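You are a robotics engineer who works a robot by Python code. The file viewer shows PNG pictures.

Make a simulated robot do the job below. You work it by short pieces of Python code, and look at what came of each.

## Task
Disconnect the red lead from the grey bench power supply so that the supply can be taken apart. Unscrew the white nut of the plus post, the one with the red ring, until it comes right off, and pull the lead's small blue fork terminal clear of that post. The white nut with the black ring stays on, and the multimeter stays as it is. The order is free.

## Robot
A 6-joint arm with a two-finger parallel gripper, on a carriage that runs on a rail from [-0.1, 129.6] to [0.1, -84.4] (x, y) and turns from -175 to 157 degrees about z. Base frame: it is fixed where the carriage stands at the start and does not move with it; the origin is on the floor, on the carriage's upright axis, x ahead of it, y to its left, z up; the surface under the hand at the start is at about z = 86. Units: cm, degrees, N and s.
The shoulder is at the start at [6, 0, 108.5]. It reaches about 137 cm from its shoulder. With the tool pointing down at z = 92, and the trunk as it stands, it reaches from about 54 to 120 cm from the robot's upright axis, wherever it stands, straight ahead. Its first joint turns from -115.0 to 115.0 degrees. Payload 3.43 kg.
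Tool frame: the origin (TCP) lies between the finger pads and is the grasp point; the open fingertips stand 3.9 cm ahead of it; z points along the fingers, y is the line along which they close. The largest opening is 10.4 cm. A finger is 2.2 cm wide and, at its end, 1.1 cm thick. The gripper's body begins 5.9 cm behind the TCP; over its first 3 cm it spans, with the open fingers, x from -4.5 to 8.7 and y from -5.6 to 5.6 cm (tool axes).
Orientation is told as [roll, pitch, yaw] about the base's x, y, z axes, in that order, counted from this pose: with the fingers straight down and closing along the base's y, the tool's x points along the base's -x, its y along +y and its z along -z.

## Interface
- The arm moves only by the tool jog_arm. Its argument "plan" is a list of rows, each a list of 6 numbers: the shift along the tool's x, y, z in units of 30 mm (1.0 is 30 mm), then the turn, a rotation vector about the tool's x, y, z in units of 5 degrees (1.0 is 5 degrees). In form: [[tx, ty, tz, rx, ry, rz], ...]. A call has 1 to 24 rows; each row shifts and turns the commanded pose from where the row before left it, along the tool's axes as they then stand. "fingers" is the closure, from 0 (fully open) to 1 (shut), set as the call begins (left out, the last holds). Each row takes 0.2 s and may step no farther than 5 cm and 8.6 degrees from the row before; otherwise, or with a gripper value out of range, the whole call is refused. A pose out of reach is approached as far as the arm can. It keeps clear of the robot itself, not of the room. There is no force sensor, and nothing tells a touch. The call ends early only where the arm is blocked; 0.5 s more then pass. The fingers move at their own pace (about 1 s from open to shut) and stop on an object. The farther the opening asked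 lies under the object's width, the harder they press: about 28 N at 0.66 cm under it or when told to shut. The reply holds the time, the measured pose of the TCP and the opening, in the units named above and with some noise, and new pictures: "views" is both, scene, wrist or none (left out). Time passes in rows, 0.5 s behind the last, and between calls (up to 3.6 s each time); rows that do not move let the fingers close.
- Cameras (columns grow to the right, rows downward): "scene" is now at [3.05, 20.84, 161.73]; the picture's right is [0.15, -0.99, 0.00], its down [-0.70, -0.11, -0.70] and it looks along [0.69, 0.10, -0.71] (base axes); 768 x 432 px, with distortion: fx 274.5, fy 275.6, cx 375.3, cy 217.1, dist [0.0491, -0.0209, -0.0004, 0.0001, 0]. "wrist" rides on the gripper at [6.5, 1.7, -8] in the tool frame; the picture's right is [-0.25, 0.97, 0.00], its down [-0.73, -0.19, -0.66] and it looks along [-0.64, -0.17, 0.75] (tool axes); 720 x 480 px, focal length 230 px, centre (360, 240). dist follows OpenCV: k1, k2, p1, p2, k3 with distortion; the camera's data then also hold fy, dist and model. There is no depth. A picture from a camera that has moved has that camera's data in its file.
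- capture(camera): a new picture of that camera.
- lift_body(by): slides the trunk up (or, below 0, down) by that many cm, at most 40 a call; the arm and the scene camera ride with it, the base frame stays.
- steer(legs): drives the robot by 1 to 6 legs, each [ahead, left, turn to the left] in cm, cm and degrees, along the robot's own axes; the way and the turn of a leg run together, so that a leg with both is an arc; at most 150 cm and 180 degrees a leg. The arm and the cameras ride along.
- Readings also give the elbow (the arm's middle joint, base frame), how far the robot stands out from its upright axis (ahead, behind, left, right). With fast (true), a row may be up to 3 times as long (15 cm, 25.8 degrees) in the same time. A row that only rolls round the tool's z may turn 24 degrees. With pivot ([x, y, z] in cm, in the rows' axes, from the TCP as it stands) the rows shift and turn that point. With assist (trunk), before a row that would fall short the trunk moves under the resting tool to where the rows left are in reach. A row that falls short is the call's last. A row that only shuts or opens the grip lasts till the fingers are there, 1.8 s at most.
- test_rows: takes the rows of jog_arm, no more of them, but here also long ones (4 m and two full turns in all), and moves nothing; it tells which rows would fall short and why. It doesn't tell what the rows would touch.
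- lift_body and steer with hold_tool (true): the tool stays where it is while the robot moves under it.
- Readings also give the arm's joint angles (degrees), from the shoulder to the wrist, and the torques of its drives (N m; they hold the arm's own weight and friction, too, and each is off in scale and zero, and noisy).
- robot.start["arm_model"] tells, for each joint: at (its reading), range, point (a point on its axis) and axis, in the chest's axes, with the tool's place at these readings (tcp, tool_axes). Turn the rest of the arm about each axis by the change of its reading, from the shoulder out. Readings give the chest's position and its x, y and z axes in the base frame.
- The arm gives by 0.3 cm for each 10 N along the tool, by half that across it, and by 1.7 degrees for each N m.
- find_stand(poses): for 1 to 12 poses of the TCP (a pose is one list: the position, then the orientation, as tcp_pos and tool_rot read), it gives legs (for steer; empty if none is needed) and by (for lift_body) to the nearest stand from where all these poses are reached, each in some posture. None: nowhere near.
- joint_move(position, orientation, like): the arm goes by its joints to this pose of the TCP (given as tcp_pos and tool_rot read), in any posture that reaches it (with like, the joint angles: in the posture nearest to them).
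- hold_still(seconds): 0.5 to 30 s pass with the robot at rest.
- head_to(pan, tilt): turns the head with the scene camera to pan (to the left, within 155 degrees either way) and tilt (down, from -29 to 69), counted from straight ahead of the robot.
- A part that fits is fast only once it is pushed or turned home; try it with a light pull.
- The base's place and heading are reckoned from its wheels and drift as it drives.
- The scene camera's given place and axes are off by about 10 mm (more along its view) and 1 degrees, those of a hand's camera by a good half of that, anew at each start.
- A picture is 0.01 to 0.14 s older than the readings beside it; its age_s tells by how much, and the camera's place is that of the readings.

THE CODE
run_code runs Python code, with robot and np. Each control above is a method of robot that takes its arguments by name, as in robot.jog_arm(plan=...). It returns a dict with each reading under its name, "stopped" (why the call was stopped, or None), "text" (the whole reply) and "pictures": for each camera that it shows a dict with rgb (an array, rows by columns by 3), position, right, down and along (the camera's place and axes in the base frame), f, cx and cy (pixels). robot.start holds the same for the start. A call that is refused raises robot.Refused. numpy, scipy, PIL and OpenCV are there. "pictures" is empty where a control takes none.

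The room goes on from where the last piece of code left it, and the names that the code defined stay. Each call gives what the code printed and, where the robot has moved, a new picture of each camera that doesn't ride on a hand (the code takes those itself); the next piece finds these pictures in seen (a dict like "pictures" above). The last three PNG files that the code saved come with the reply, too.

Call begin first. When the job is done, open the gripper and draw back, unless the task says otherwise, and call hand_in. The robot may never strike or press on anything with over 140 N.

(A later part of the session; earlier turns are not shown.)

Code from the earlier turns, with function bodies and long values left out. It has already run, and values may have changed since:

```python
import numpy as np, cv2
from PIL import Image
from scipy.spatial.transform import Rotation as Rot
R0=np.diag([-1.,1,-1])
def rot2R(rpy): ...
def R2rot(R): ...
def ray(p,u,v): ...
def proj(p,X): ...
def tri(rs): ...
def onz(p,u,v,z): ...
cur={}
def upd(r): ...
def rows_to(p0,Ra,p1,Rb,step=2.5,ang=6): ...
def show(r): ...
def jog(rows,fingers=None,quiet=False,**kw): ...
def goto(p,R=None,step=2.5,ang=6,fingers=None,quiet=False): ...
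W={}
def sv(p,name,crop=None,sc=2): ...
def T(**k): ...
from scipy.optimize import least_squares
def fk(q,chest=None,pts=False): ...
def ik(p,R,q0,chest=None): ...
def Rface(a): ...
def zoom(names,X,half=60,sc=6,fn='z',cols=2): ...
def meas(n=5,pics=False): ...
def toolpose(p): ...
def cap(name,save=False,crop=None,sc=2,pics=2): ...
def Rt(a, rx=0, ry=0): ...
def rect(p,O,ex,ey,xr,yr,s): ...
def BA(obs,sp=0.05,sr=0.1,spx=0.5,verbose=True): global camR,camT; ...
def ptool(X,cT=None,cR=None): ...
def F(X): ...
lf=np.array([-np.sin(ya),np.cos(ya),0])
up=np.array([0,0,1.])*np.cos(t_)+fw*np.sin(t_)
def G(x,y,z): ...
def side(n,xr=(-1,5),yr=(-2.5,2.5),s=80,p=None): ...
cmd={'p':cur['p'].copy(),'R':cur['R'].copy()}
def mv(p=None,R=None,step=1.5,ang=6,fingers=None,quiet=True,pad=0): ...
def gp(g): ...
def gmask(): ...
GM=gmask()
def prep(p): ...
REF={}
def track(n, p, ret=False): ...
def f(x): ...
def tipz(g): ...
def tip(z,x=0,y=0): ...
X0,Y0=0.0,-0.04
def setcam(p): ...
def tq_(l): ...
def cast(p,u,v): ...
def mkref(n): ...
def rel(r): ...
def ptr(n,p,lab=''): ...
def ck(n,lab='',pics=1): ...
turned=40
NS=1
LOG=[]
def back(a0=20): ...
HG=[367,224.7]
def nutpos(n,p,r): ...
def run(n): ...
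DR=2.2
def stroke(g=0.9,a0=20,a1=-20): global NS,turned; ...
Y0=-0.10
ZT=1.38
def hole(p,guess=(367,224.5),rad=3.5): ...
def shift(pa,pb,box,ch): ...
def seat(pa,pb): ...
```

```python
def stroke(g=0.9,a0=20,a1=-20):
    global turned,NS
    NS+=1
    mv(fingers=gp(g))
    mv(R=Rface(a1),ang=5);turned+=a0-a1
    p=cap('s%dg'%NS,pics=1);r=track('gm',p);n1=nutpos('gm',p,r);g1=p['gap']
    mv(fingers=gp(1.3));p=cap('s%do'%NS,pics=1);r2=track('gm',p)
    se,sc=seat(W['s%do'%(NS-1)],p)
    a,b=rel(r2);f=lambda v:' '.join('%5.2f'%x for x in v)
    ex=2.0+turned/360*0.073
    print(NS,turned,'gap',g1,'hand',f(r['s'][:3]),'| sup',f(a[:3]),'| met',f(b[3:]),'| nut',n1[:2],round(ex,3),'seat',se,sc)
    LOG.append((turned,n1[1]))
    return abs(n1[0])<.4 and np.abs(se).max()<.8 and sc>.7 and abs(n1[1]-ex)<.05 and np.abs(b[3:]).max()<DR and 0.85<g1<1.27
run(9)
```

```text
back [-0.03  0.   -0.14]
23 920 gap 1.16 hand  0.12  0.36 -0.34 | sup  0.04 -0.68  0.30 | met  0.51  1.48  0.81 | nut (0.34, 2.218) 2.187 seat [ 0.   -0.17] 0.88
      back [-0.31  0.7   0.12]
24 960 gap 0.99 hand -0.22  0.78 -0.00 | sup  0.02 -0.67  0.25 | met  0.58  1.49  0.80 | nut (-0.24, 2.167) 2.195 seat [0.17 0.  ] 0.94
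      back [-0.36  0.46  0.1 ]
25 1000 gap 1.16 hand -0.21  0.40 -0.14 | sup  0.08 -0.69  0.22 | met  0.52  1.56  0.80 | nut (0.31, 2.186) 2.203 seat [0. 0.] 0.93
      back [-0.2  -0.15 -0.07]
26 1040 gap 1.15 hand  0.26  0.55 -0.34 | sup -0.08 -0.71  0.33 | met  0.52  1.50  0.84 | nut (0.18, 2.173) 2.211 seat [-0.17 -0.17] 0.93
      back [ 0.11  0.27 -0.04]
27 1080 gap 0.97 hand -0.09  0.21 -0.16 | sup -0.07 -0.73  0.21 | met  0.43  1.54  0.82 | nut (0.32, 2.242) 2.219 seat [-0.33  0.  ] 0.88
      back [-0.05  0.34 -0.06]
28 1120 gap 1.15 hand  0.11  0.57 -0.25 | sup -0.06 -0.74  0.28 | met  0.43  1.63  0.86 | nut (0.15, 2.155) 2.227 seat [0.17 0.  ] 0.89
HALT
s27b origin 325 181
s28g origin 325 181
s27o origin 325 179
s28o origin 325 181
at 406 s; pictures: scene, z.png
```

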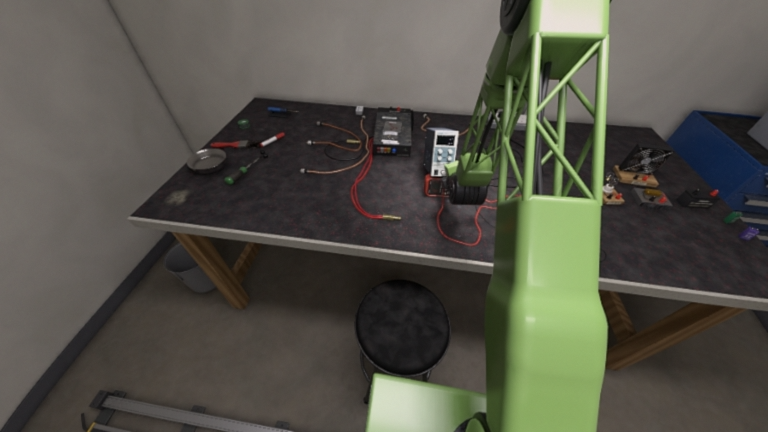

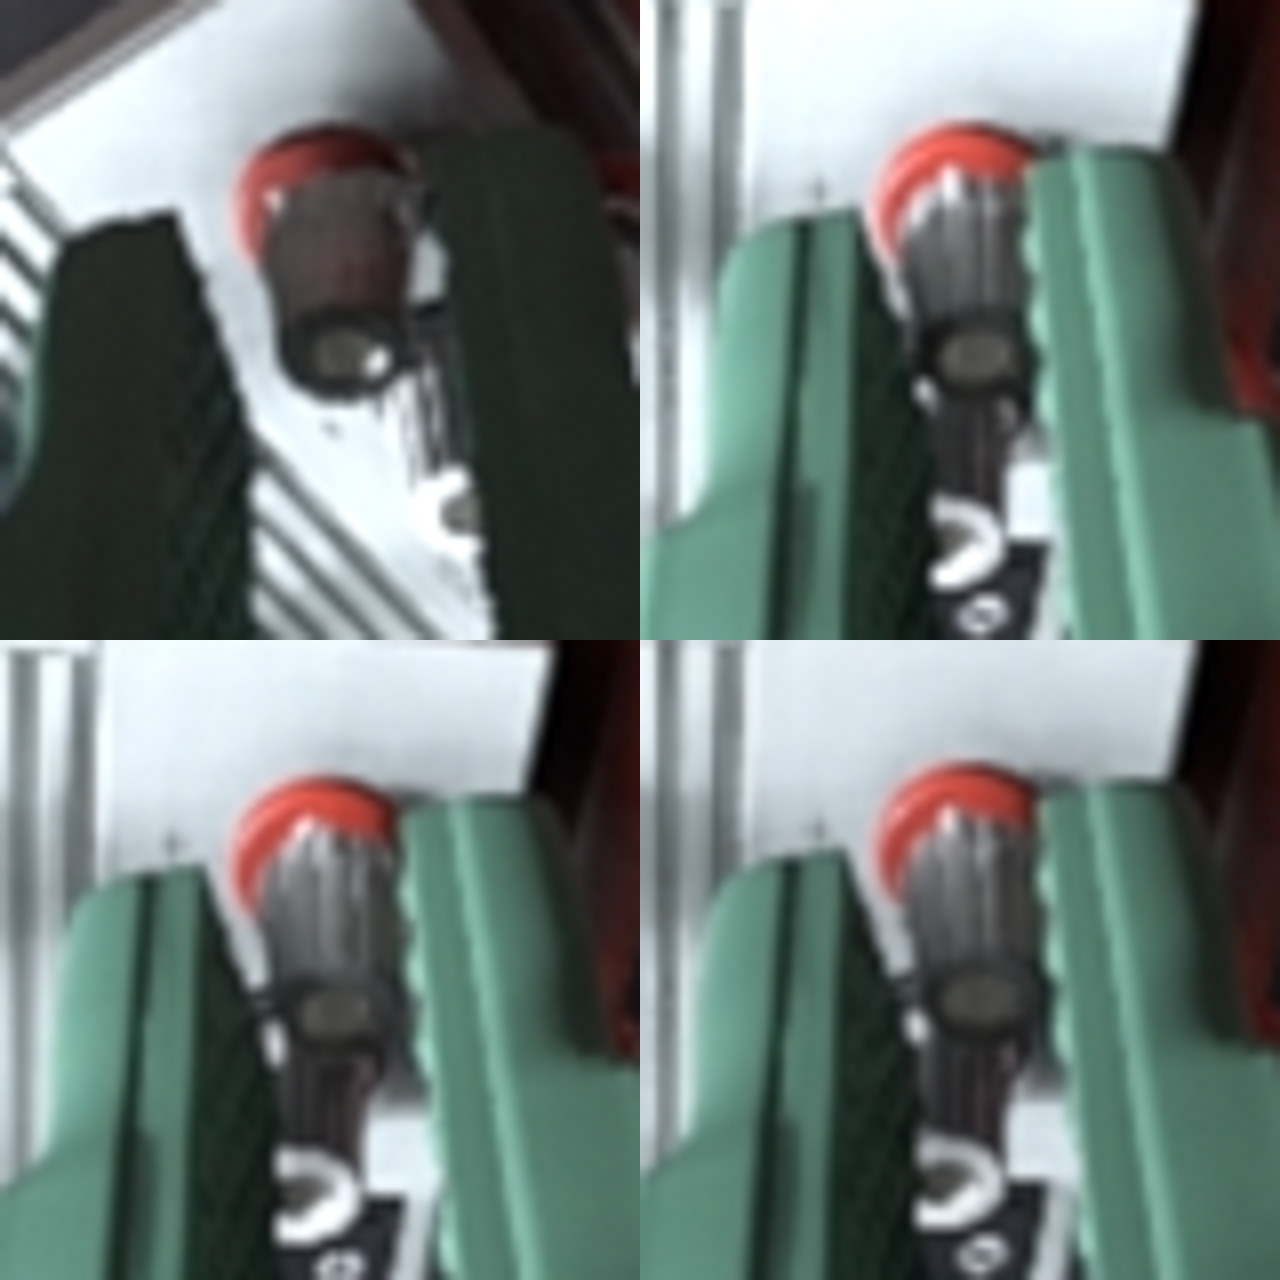

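```python
mv(fingers=gp(0.8),pad=1);p=cap('k0');r=ptr('gm',p,'grip');print(nutpos('gm',p,r),p['tq'])
mv(tip(ZT+.13,X0,Y0),step=.07);p=cap('k1');r=ptr('gm',p,'pull');print(nutpos('gm',p,r),p['tq'])
zoom(['k0','k1'],G(0,0,1.5),half=40,sc=8)
```

```text
grip     g1.06 | hand/sup  0.10  0.56 -0.28 -0.36 -0.04  0.27 | sup -0.06 -0.75  0.22 | met  0.55 -0.92  1.11  0.44  1.64  0.85
(0.01, 2.175, array([366.375, 225.375]), 0.61) [-1.64, -52.28, -2.88, -1.48, -0.08, -1.01, -0.37]
pull     g1.06 | hand/sup  0.13  0.93  1.08 -0.38 -0.04  0.26 | sup -0.12 -0.71  0.23 | met  0.54 -0.88  1.16  0.44  1.59  0.85
(-0.21, 2.301, array([366.625, 225.375]), 0.61) [-0.96, -52.45, -2.26, -1.78, -0.06, -1.1, -0.36]
k0 origin 325 181
k1 origin 325 178
at 410 s; pictures: scene, z.png
```

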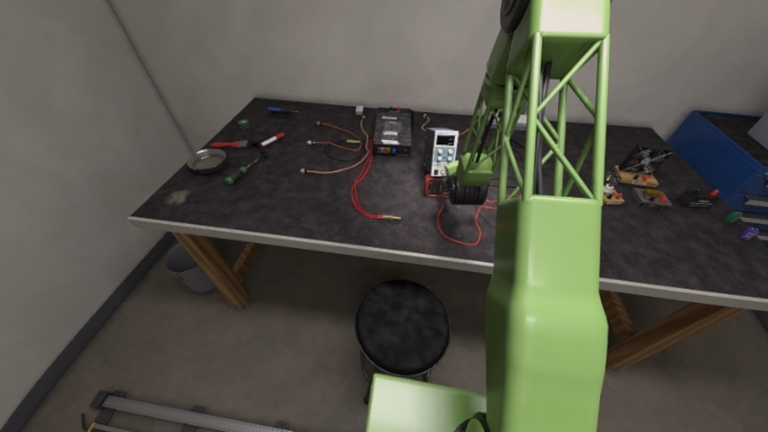

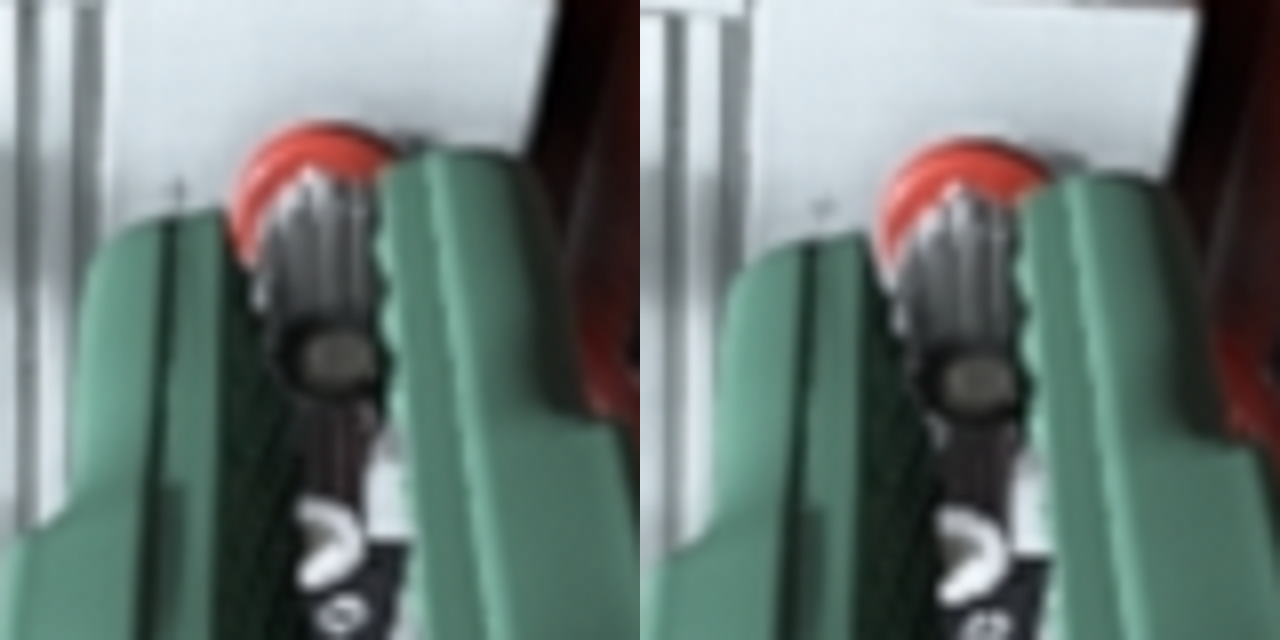

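```python
for i,dz in enumerate([.3,.5,.8]):
    mv(tip(ZT+dz,X0,Y0-.03),step=.1);p=cap('k%d'%i,pics=1);r=ptr('gm',p,'out %.1f'%dz);print(hole(p,HG),p['tq'])
    if r['s'][2]<dz*10-1.6: print('lagging');break
else:
    mv(tip(ZT+1.6,X0,Y0-.03),step=.15);p=cap('k3');print(hole(p,HG),p['tq'],F(p['tcp']))
zoom(['k0','k1','k2','k3'],G(0,0,1.5),half=40,sc=8)
```

```text
out 0.3  g1.06 | hand/sup  0.26  0.15  2.66 -0.42 -0.05  0.32 | sup -0.20 -0.72 -0.03 | met  0.66 -0.96  1.28  0.52  1.65  0.83
(array([366.625, 225.375]), 0.6370980143547058) [-1.09, -52.18, -2.19, -1.67, -0.11, -1.05, -0.37]
out 0.5  g1.06 | hand/sup -0.66  0.16  4.94 -0.42 -0.01  0.30 | sup -0.20 -0.67 -0.13 | met  0.76 -0.97  1.39  0.56  1.69  0.79
(array([366.375, 225.375]), 0.5984716415405273) [-1.09, -52.02, -2.48, -1.17, -0.12, -1.13, -0.39]
out 0.8  g1.06 | hand/sup -0.00 -0.15  8.02 -0.36 -0.04  0.27 | sup  1.95 -0.42 -13.89 | met  2.98 -0.92 -12.39 -3.21  6.61  0.16
(array([366.375, 225.125]), 0.48298895359039307) [-0.95, -51.34, -2.78, -1.61, -0.12, -1.08, -0.4]
(array([365.625, 222.125]), -0.03342720493674278) [-1.06, -51.57, -2.61, -1.22, -0.12, -1.03, -0.38] [-0.07  -0.189  5.064]
k0 origin 323 176
k1 origin 324 174
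k2 origin 322 171
k3 origin 323 164
at 416 s; pictures: scene, z.png
```

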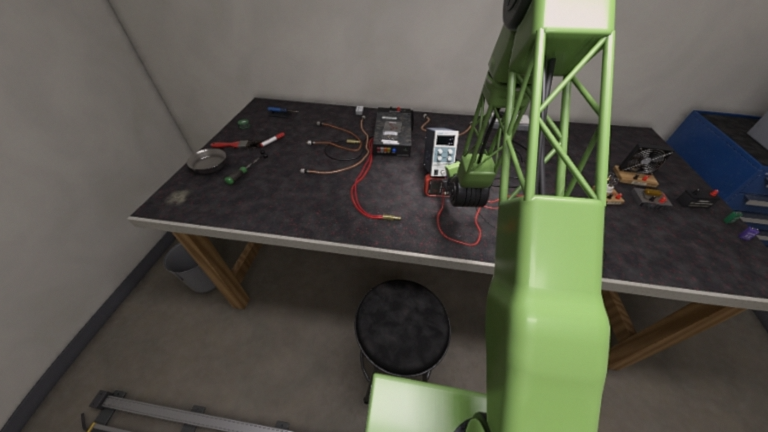

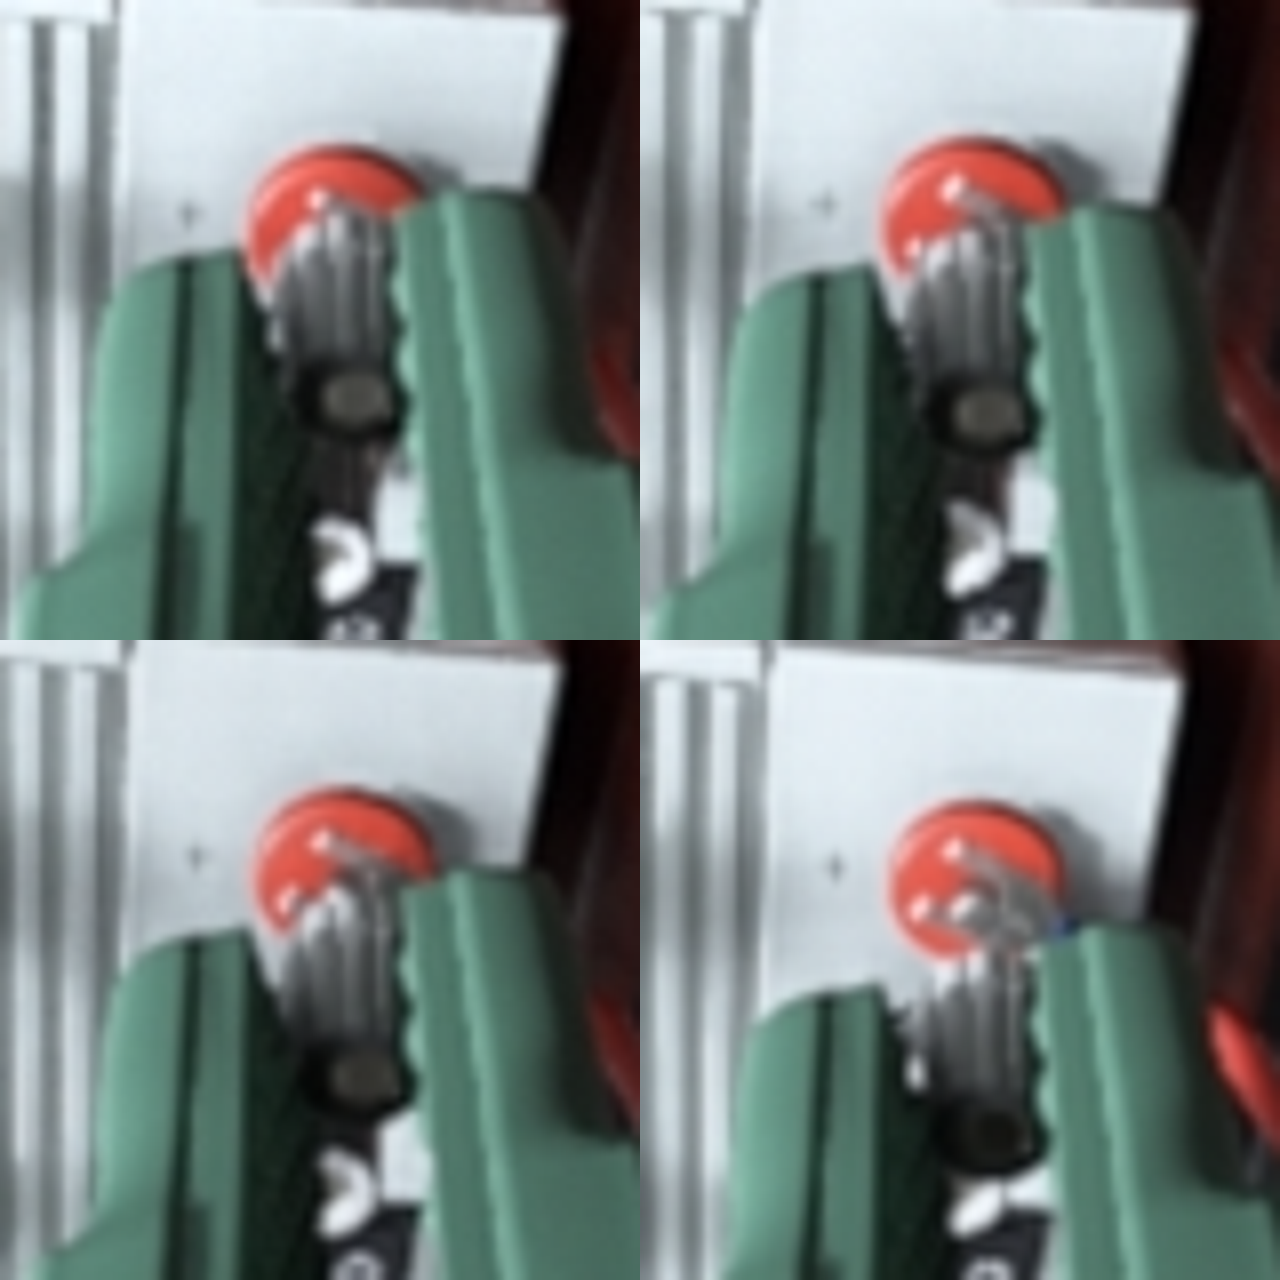

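```python
mv(tip(6,0,.5),step=.6);cap('n0')
mv(tip(9,0,4),Rface(0),step=1);cap('n1')
zoom(['n0','n1'],G(0,-.8,.6),half=45,sc=8);sv(W['n1'],'w')
```

```text
n0 origin 338 132
n1 origin 373 101
at 421 s; pictures: scene, z.png, w.png
```

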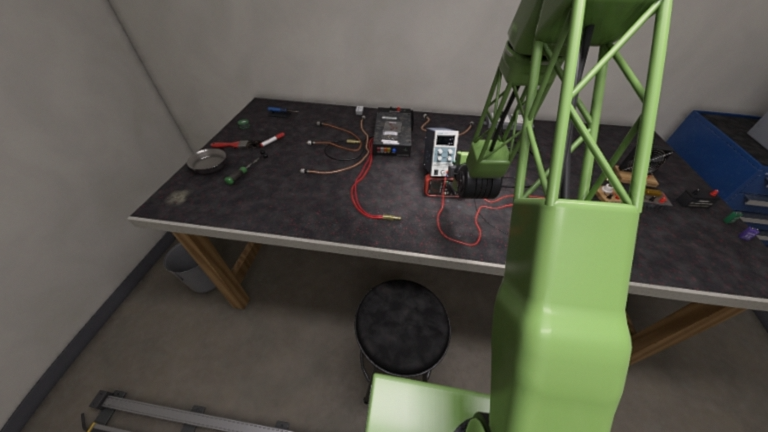

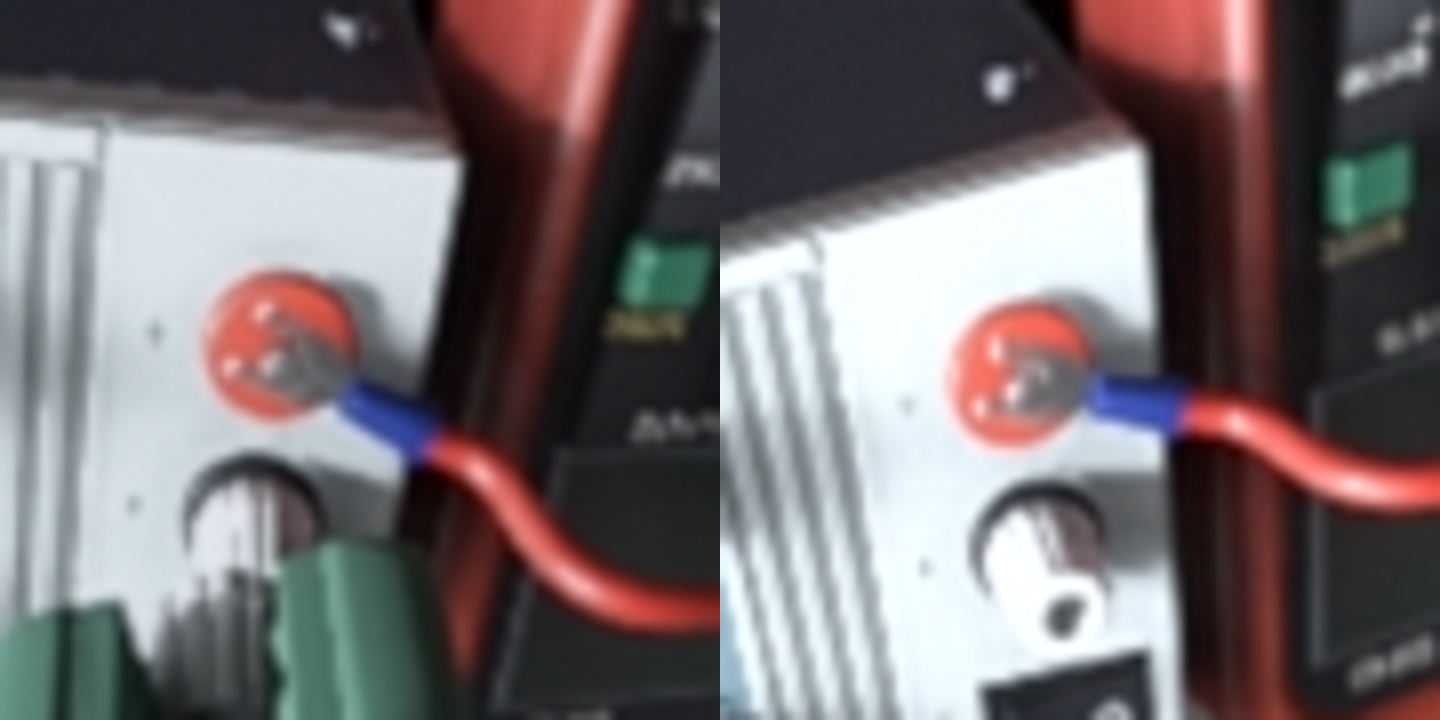

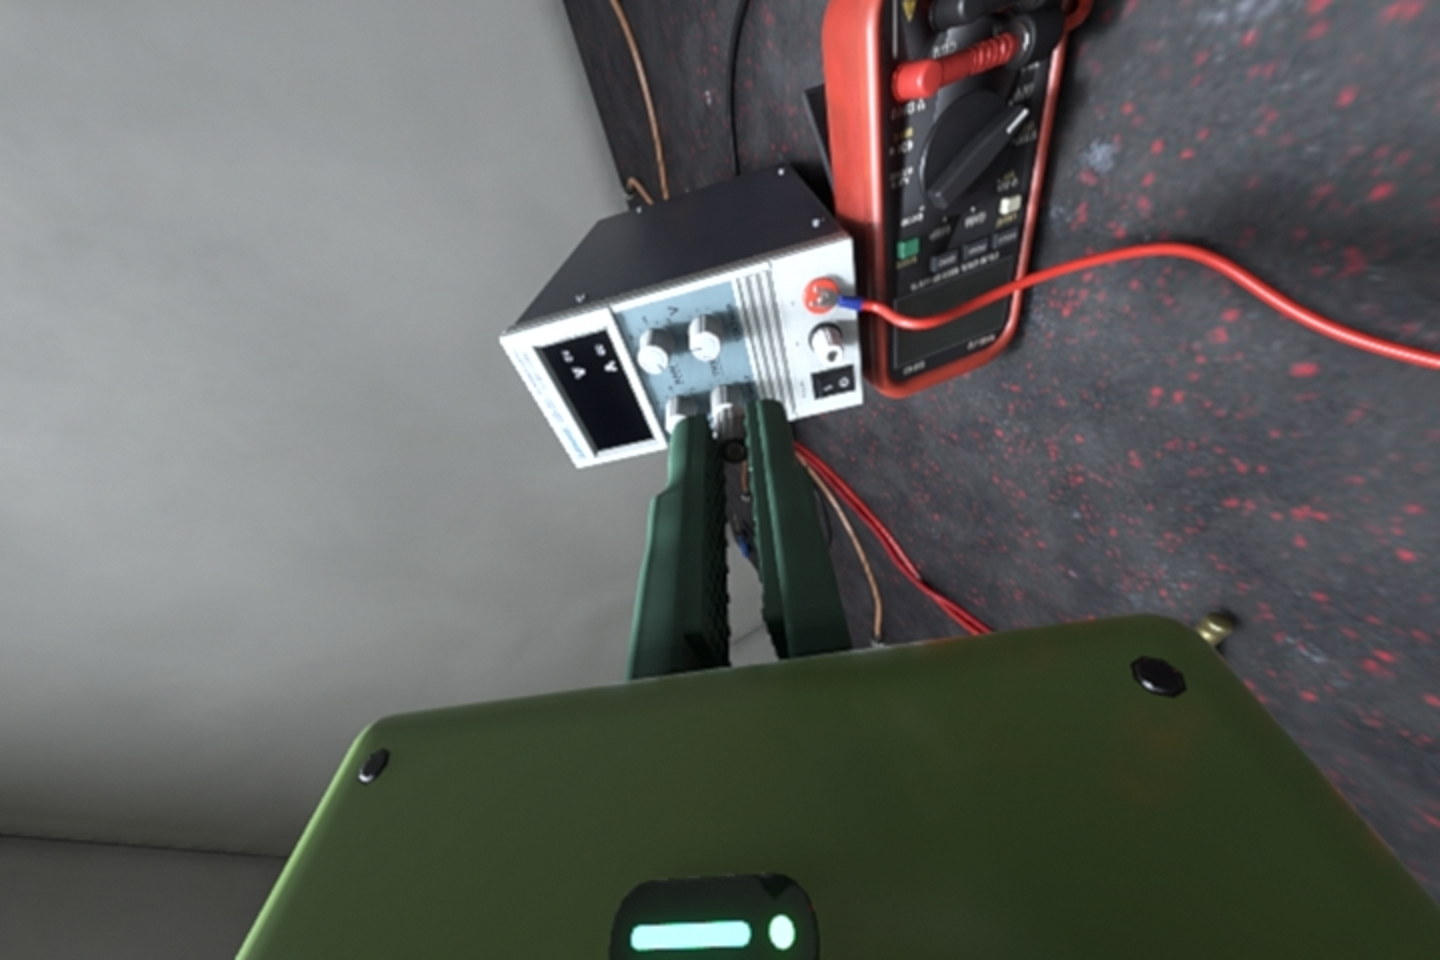

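```python
mv([73,6,124],Rface(0),step=2)
q,c=ik(np.array([72,20,122.]),rot2R([0,0,0]),[-15,25,0,110,0,45,15]);print(q,c)
r=upd(robot.joint_move(position=[72,20,122],orientation=[0,0,0],like=list(q)));show(r)
cmd['p']=np.array([72,20,122.]);cmd['R']=rot2R([0,0,0])
mv([80,23,104],step=2);p=cap('p0');sv(p,'w');print(p['tcp'],p['gap'])
sv(p,'z',(327,180,407,260),8)
```

```text
[-16.92   22.992   0.    108.189  -0.003  48.808  16.921] 0.0
Traceback (most recent call last):
  File "code48", line 4, in <module>
    r=upd(robot.joint_move(position=[72,20,122],orientation=[0,0,0],like=list(q)));show(r)
          ~~~~~~~~~~~~~~~~^^^^^^^^^^^^^^^^^^^^^^^^^^^^^^^^^^^^^^^^^^^^^^^^^^^^^^^
Refused: it found no way there; nothing moved
at 424 s; pictures: scene
```

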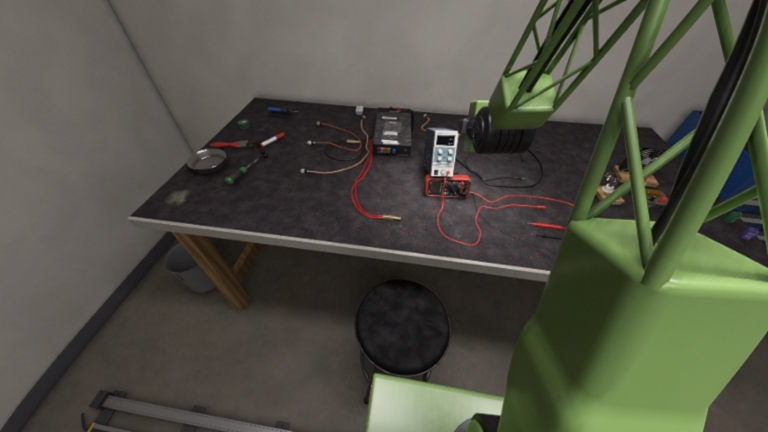

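```python
def planeR(p,pitch,roll):
    az=np.degrees(np.arctan2(p[1]+0.05,p[0]-6.04))
    return Rot.from_euler('z',az,degrees=True).as_matrix()@Rot.from_euler('y',-pitch,degrees=True).as_matrix()@R0@Rot.from_euler('z',roll,degrees=True).as_matrix()
def pathrows(wps,step=2,ang=6):
    rows=[];p,R=cmd['p'],cmd['R']
    for p1,R1 in wps: rows+=rows_to(p,R,p1,R1,step,ang);p,R=np.array(p1,float),R1
    return rows
pm=np.array([73,6,126.])
print(cur['r']['joint angles'])
q=cur['r']['joint angles']
for pit in(64,40,20,10,0):
    q,c=ik(pm,planeR(pm,pit,-90),q);print(pit,q,c)
rows=pathrows([(pm,planeR(pm,64,-90)),(pm,planeR(pm,0,-90))]);print(len(rows))
print(robot.test_rows(plan=rows)['text'])
```

```text
[-4.4, 16.8, 0.0, 138.3, -3.7, -39.1, -87.9]
64 [ -5.162  15.063   0.    137.233   0.    -36.308 -90.003] 0.0
40 [ -5.162  13.183   0.    126.787  -2.935   0.018 -87.068] 0.0
20 [ -5.162  15.409   0.    117.119  -0.004  27.461 -89.999] 0.0
10 [ -5.162  17.454   0.    112.3    -0.003  40.235 -90.   ] 0.0
0 [ -5.162  19.938   0.    107.635  -0.003  52.415 -90.   ] 0.0
12
every row is in reach
at 424 s; pictures: scene
```

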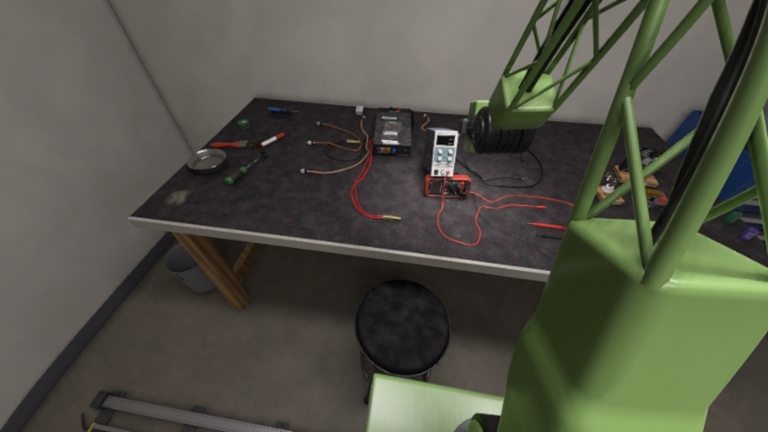

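```python
mv(pm,planeR(pm,64,-90),quiet=False)
mv(pm,planeR(pm,0,-90),ang=6,quiet=False)
mv([75,20,120],rot2R([0,0,0]),step=2,ang=7,quiet=False)
mv([81,23,102],step=2,quiet=False);p=cap('p0');sv(p,'w');print(p['tcp'],p['gap'])
sv(p,'z',(327,180,407,260),8)
```

```text
t 424.5 p [73.07, 6.03, 125.99] rot [-63.9, -0.2, 95.0] gap 1.06 stop None 
  q [-5.1, 15.1, 0.0, 137.1, -0.1, -36.1, -89.6] tq [-0.96, -29.64, -2.45, -7.2, -0.16, -1.0, -0.4]
t 427.2 p [73.03, 6.02, 125.91] rot [0.2, -0.1, 95.1] gap 1.06 stop None 
  q [-5.1, 20.0, 0.0, 107.5, 0.1, 52.7, -90.1] tq [-1.27, -38.4, -2.38, -10.77, -0.15, 0.21, -0.35]
t 430.5 p [75.06, 20.06, 119.84] rot [0.2, 0.1, 0.0] gap 1.06 stop None 
  q [-16.1, 25.9, 0.0, 105.7, 0.2, 48.3, 16.1] tq [-0.55, -42.69, -2.41, -9.76, -0.03, 0.18, -0.35]
t 432.9 p [80.99, 23.02, 101.93] rot [0.2, 0.1, 0.1] gap 1.06 stop None 
  q [-17.0, 40.1, 0.0, 104.6, 0.3, 35.2, 16.7] tq [-0.95, -52.7, -2.8, -7.79, -0.03, 0.11, -0.34]
[ 81.041  23.098 101.918] 1.06
at 434 s; pictures: scene, w.png, z.png
```

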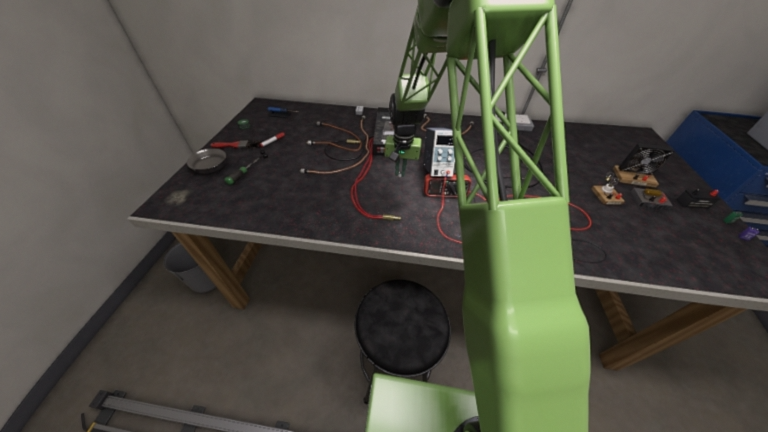

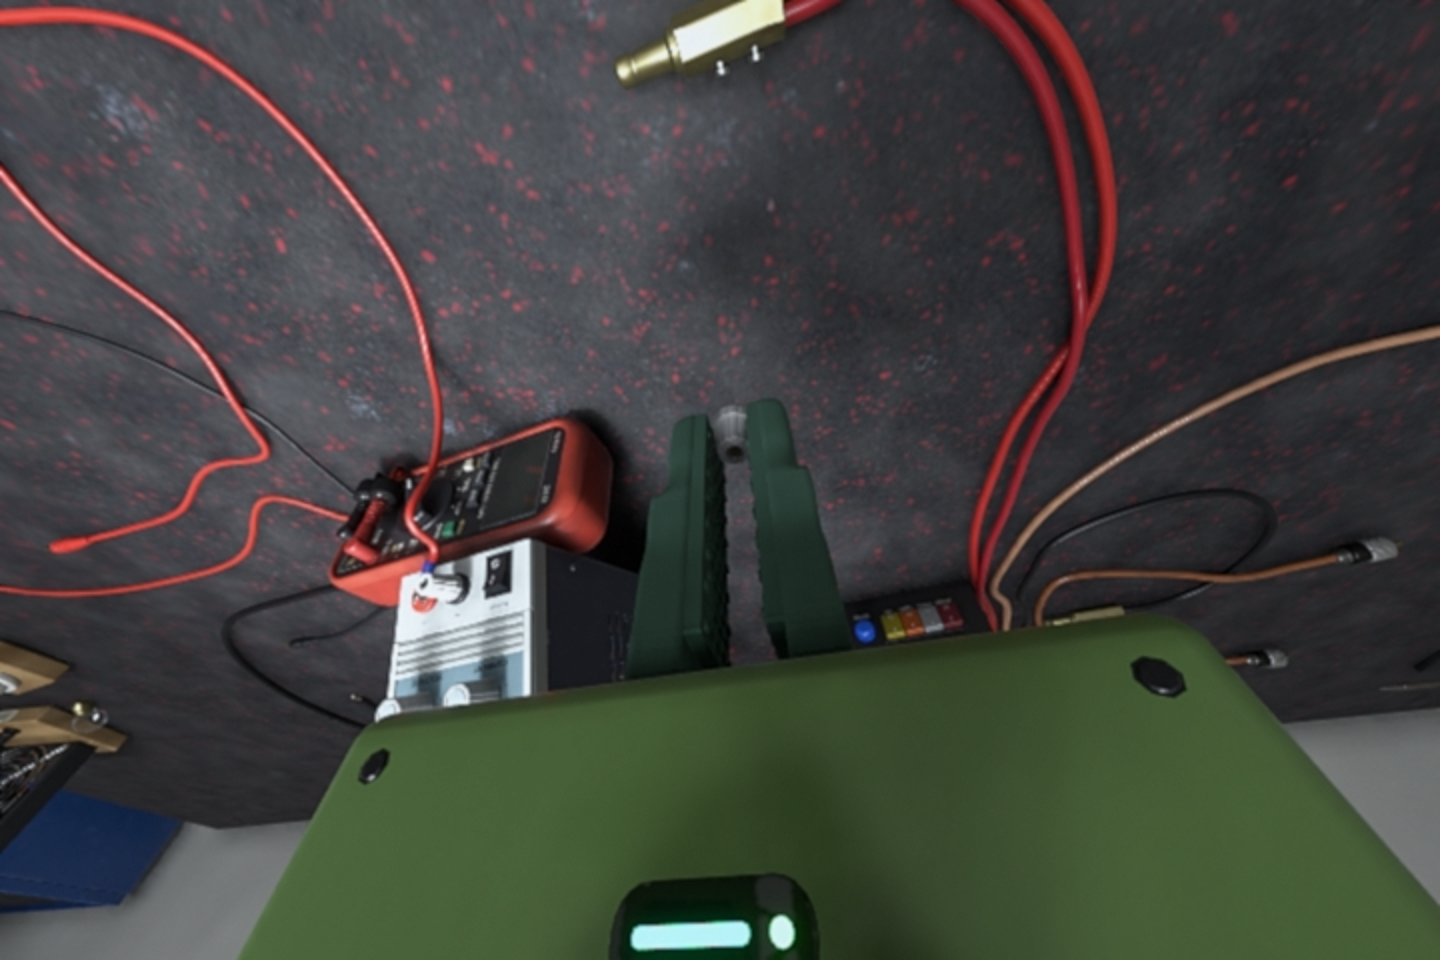

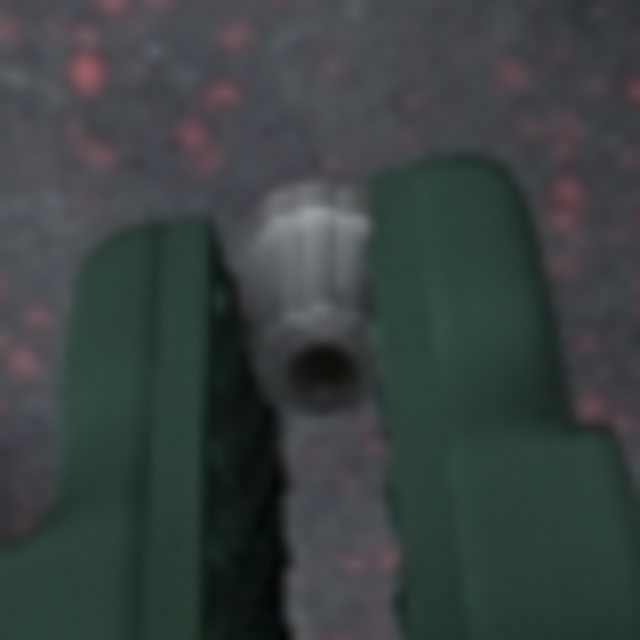

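```python
for z in(2.7,2.8,2.9,3.0,3.1):print(z,ptool([.6,.13,z]))
print(ptool([0,0,1.4]))
mv([81,23,91],step=1.5);mv([81,23,89.6],step=.4);p=cap('q0');print(p['tcp'],p['tcp_r'],p['tq'])
def tabref(n):
    p=W[n];g=prep(p);m=1-cv2.dilate(GM,np.ones((15,15)));m[:10]=0
    pts=cv2.goodFeaturesToTrack(g,400,0.004,9,mask=m,blockSize=5)[:,0];out=[]
    for u,v in pts:
        X=onz(p,u,v,86.1)
        if np.hypot(*(X-p['tcp'])[:2])<7: out.append(('t',u,v,X))
    REF[n]=(g,out);return len(out)
def tabtrack(n,p):
    g0,out=REF[n];r=W[n];P=np.array([[o[1],o[2]] for o in out],np.float32)
    P1=cv2.calcOpticalFlowPyrLK(g0,prep(p),P[:,None],None,winSize=(15,15),maxLevel=3)[0][:,0]
    X=np.array([o[3] for o in out]);M=np.c_[r['right'],r['down'],r['along']];C=r['position'];piv=r['tcp']+r['R'][:,2]*2.9
    def f(x):
        d=(Rot.from_rotvec(np.radians(x[3:])).inv().apply(X-piv-x[:3])+piv-C)@M;return np.r_[((229.9*d[:,:2]/d[:,2:]+[359.5,239.5]-P1)/.1).ravel(),x[3:]]
    return least_squares(f,np.zeros(6),loss='cauchy',f_scale=1.5).x
print(tabref('q0'));sv(p,'w')
for z in(89.4,89.25):
    mv([81,23,z],step=.1);p=cap('q1',pics=1);print(z,tabtrack('q0',p),p['tcp'],p['tq'])
sv(p,'z',(327,180,407,260),8)
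```

```text
2.7 [366.428 204.112]
2.8 [366.379 203.215]
2.9 [366.33  202.328]
3.0 [366.282 201.451]
3.1 [366.235 200.583]
[367.332 225.477]
[81.032 23.165 89.492] [81.07 22.99 89.58] [-1.2, -58.89, -2.25, -5.29, -0.09, 0.17, -0.36]
37
89.4 [ 0.009  0.003 -0.214  0.037 -0.105  0.012] [81.138 22.959 89.228] [-1.17, -59.23, -2.37, -5.46, -0.01, 0.23, -0.29]
89.25 [ 0.004  0.005 -0.373  0.029 -0.019 -0.001] [81.088 23.18  89.134] [-1.41, -59.16, -2.57, -5.63, -0.1, 0.23, -0.35]
at 441 s; pictures: scene, w.png, z.png
```

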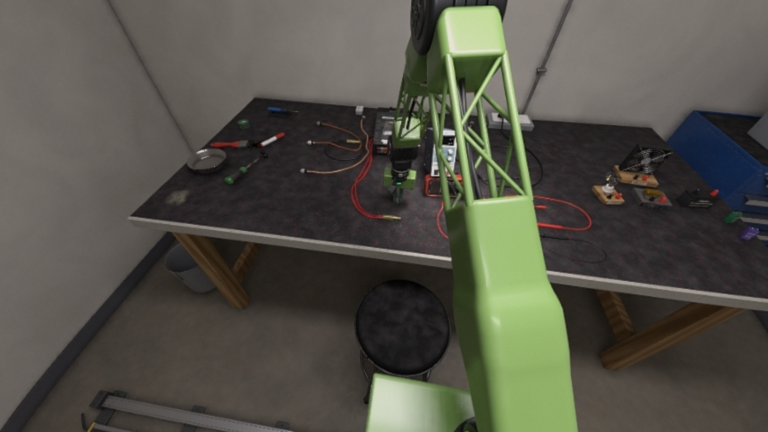

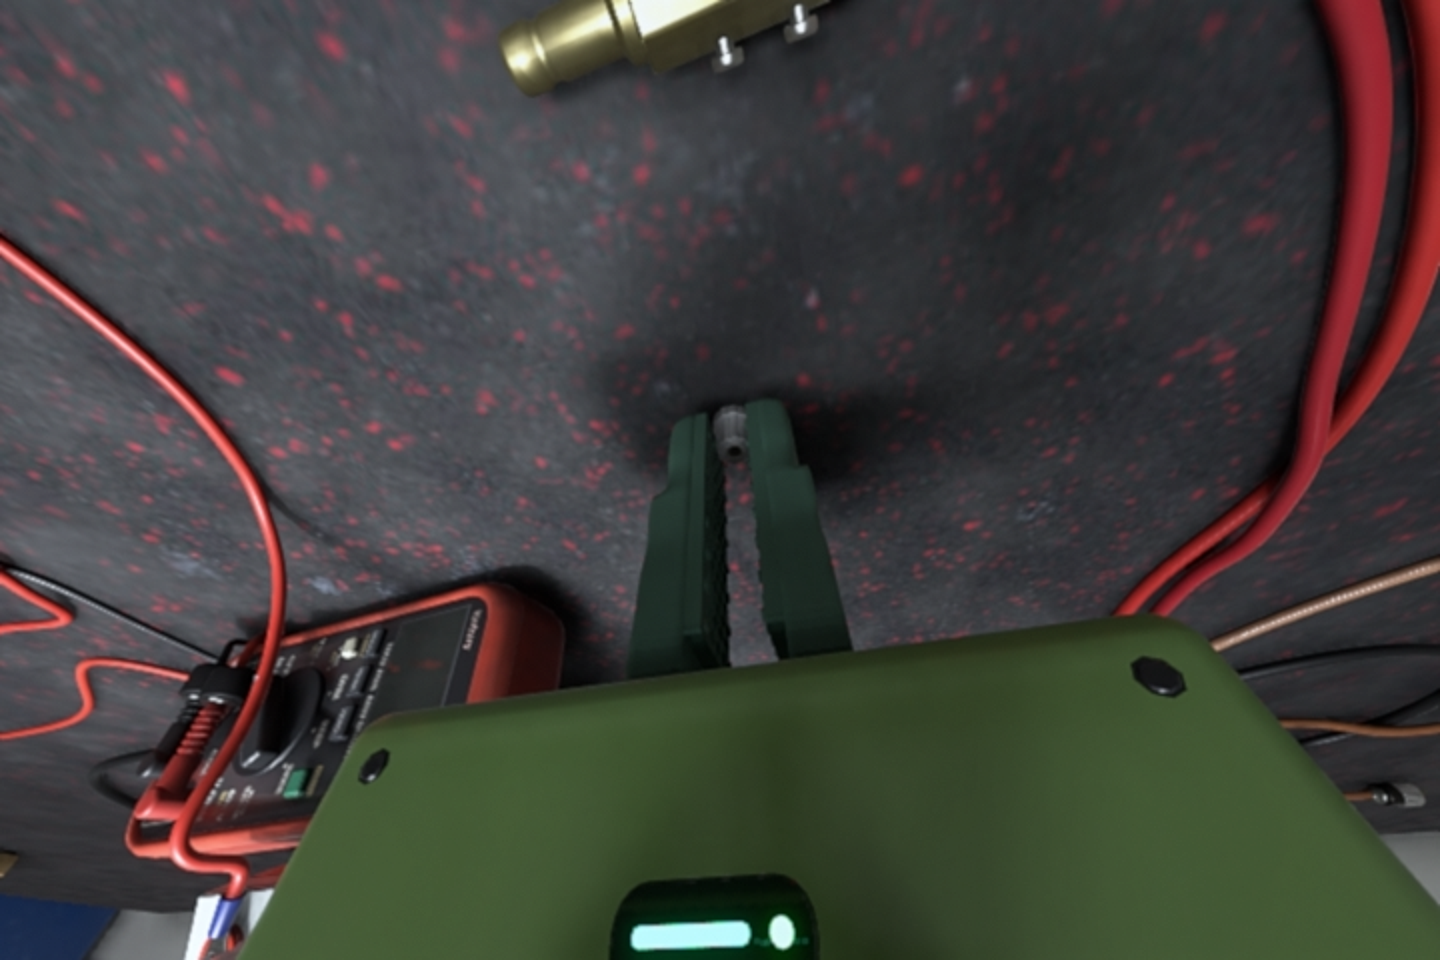

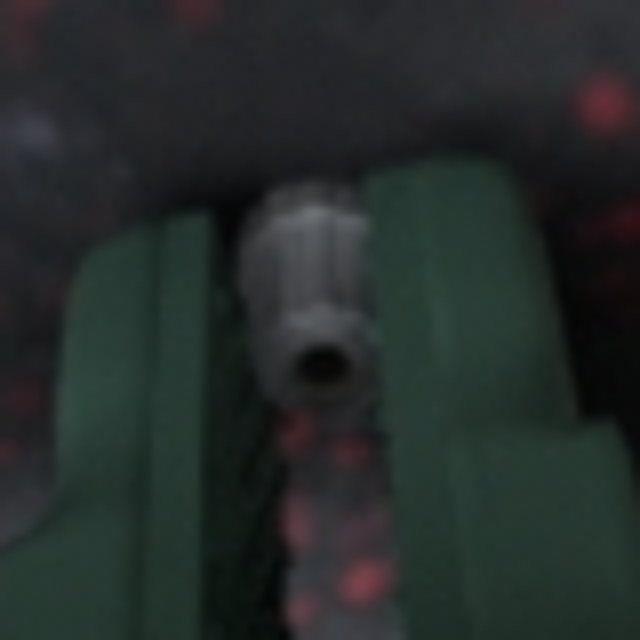

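```python
for z in(89.17,89.09,89.01,88.93,88.85,88.77):
    mv([81,23,z],step=.1);p=cap('q1',pics=1);x=tabtrack('q0',p);lag=x[2]-(z-89.6);print(z,x,round(lag,3),p['tq'],p['gap'])
    if lag>0.075: break
sv(p,'z',(327,180,407,260),8)
```

```text
89.17 [ 0.006  0.007 -0.474  0.021  0.016 -0.003] -0.044 [-0.75, -59.0, -2.48, -5.3, -0.1, 0.25, -0.32] 1.06
89.09 [ 0.004  0.013 -0.522  0.042  0.037 -0.015] -0.012 [-1.12, -58.17, -2.23, -4.98, -0.09, 0.25, -0.36] 1.06
89.01 [ 0.004  0.011 -0.527  0.017  0.011 -0.014] 0.063 [-1.08, -57.2, -2.42, -4.72, -0.15, 0.21, -0.3] 1.06
88.93 [ 0.005  0.011 -0.532  0.037  0.001 -0.002] 0.138 [-1.07, -55.34, -2.63, -4.0, -0.12, 0.24, -0.32] 1.06
at 444 s; pictures: scene, z.png
```

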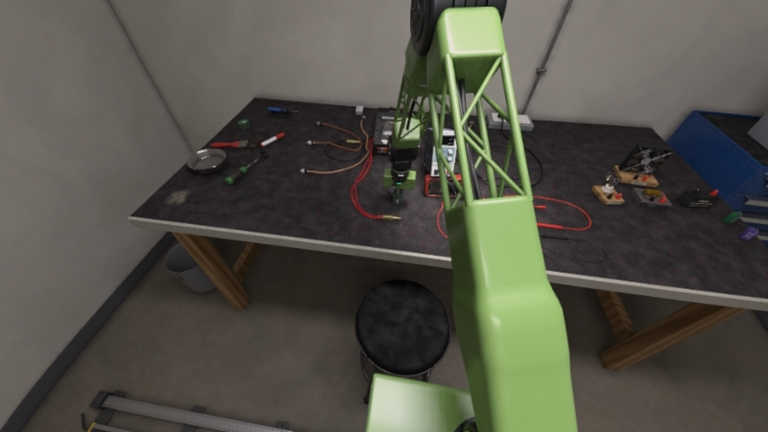

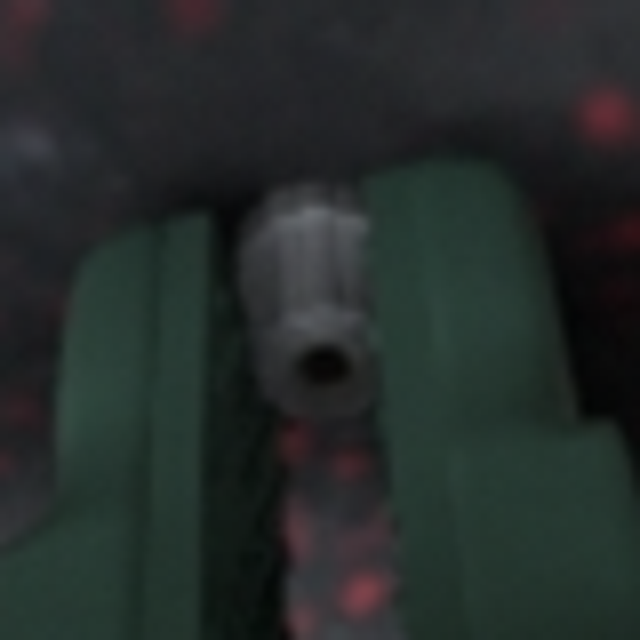

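```python
mv([81,23,89.08],step=.1)
mv(fingers=gp(1.4),pad=1);mv(fingers=gp(2.3),pad=1)
mv([81,23,92],step=.6);p=cap('q2');sv(p,'z',(307,140,427,260),6)
mv([79,22,104],step=2);p=cap('q3');sv(p,'w')
NUT=np.array([81.05,23.1,86.1])
```

```text
at 452 s; pictures: scene, z.png, w.png
```

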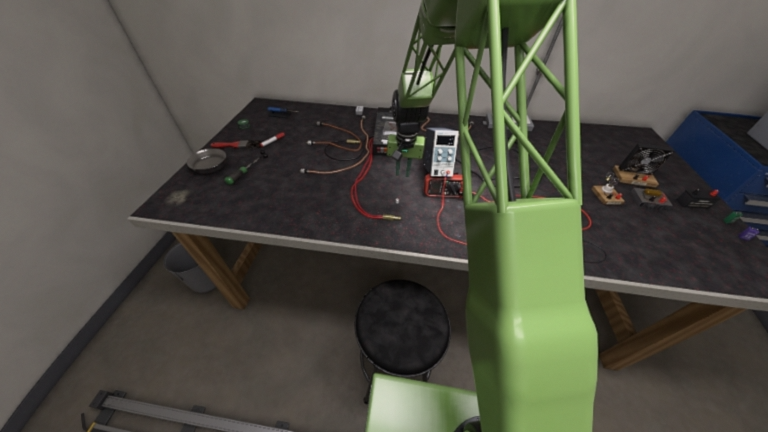

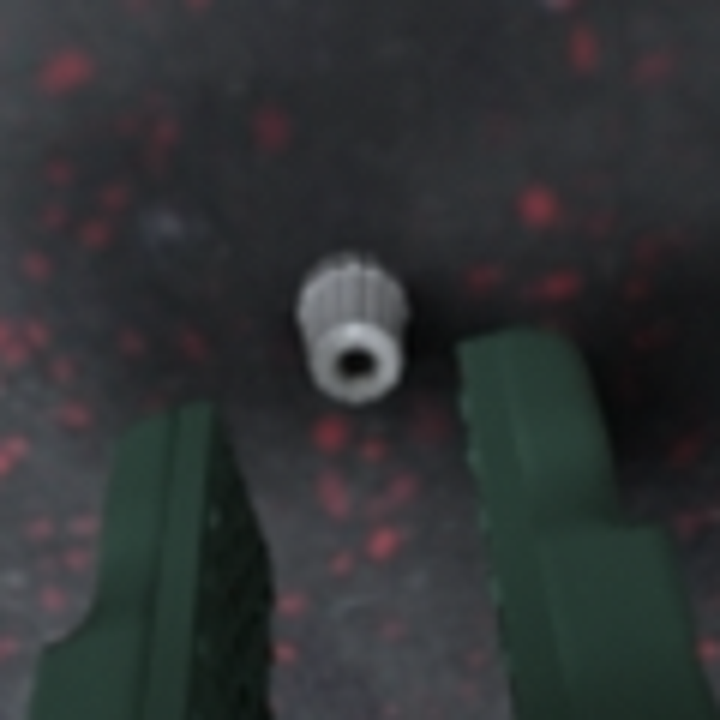

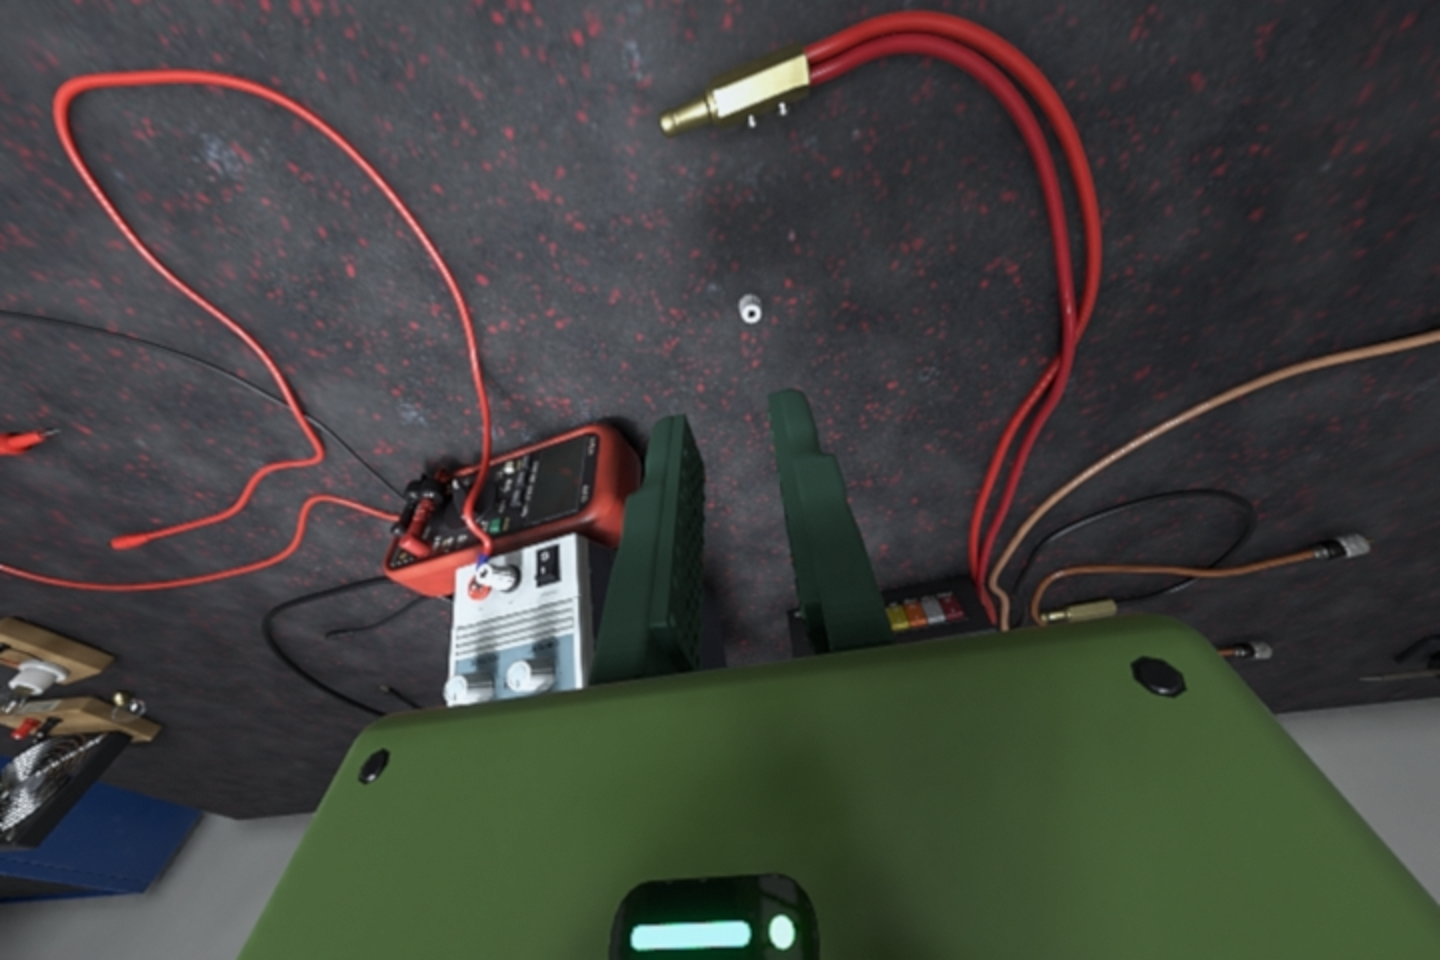

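```python
mv([75,20,120],step=2.5,fingers=gp(6))
mv(pm,planeR(pm,0,-90),step=2,ang=7,quiet=False)
mv(pm,planeR(pm,64,-90),ang=6,quiet=False)
mv(G(0,4,12),Rface(0),step=2,quiet=False)
mv(G(0,0.5,9.3),Rface(20),step=1.5,fingers=0);cap('r0')
mv(G(0,0.5,9.3),Rface(-30),ang=8);cap('r1')
mv(G(-.6,0,9.3),Rface(-75),ang=8,quiet=False);cap('r2')
ims=[rect(W[n],G(0,0,.6),-lf,-up,(-4,2),(-1.5,6.5),80)[0] for n in ['r0','r1','r2']]
Image.fromarray(np.hstack(ims)).save('z.png');sv(W['r2'],'w')
```

```text
t 456.9 p [72.96, 5.99, 125.8] rot [-0.3, -0.3, 95.1] gap 5.96 stop None 
  q [-5.0, 20.0, 0.0, 107.7, 0.3, 52.2, -90.2] tq [-1.31, -37.03, -2.7, -10.32, -0.17, 0.19, -0.37]
t 459.5 p [72.98, 5.94, 125.78] rot [-64.1, 0.1, 95.1] gap 5.96 stop None 
  q [-5.1, 15.2, 0.0, 137.2, 0.0, -36.3, -90.1] tq [-1.5, -29.25, -2.36, -7.29, -0.13, -1.09, -0.39]
t 462.3 p [79.34, 4.55, 106.12] rot [-63.8, 0.1, 96.7] gap 5.96 stop None 
  q [-2.5, 36.8, 0.0, 137.5, -4.4, -58.1, -89.6] tq [-1.02, -46.6, -2.6, -1.46, -0.22, -1.02, -0.37]
t 469.0 p [80.03, 5.21, 101.28] rot [-27.9, 60.3, 155.4] gap 10.39 stop None 
  q [-3.1, 42.0, 0.0, 137.3, -3.8, -63.2, -165.0] tq [-1.19, -48.99, -2.48, -1.04, -0.09, -1.05, -0.35]
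at 470 s; pictures: scene, z.png, w.png
```

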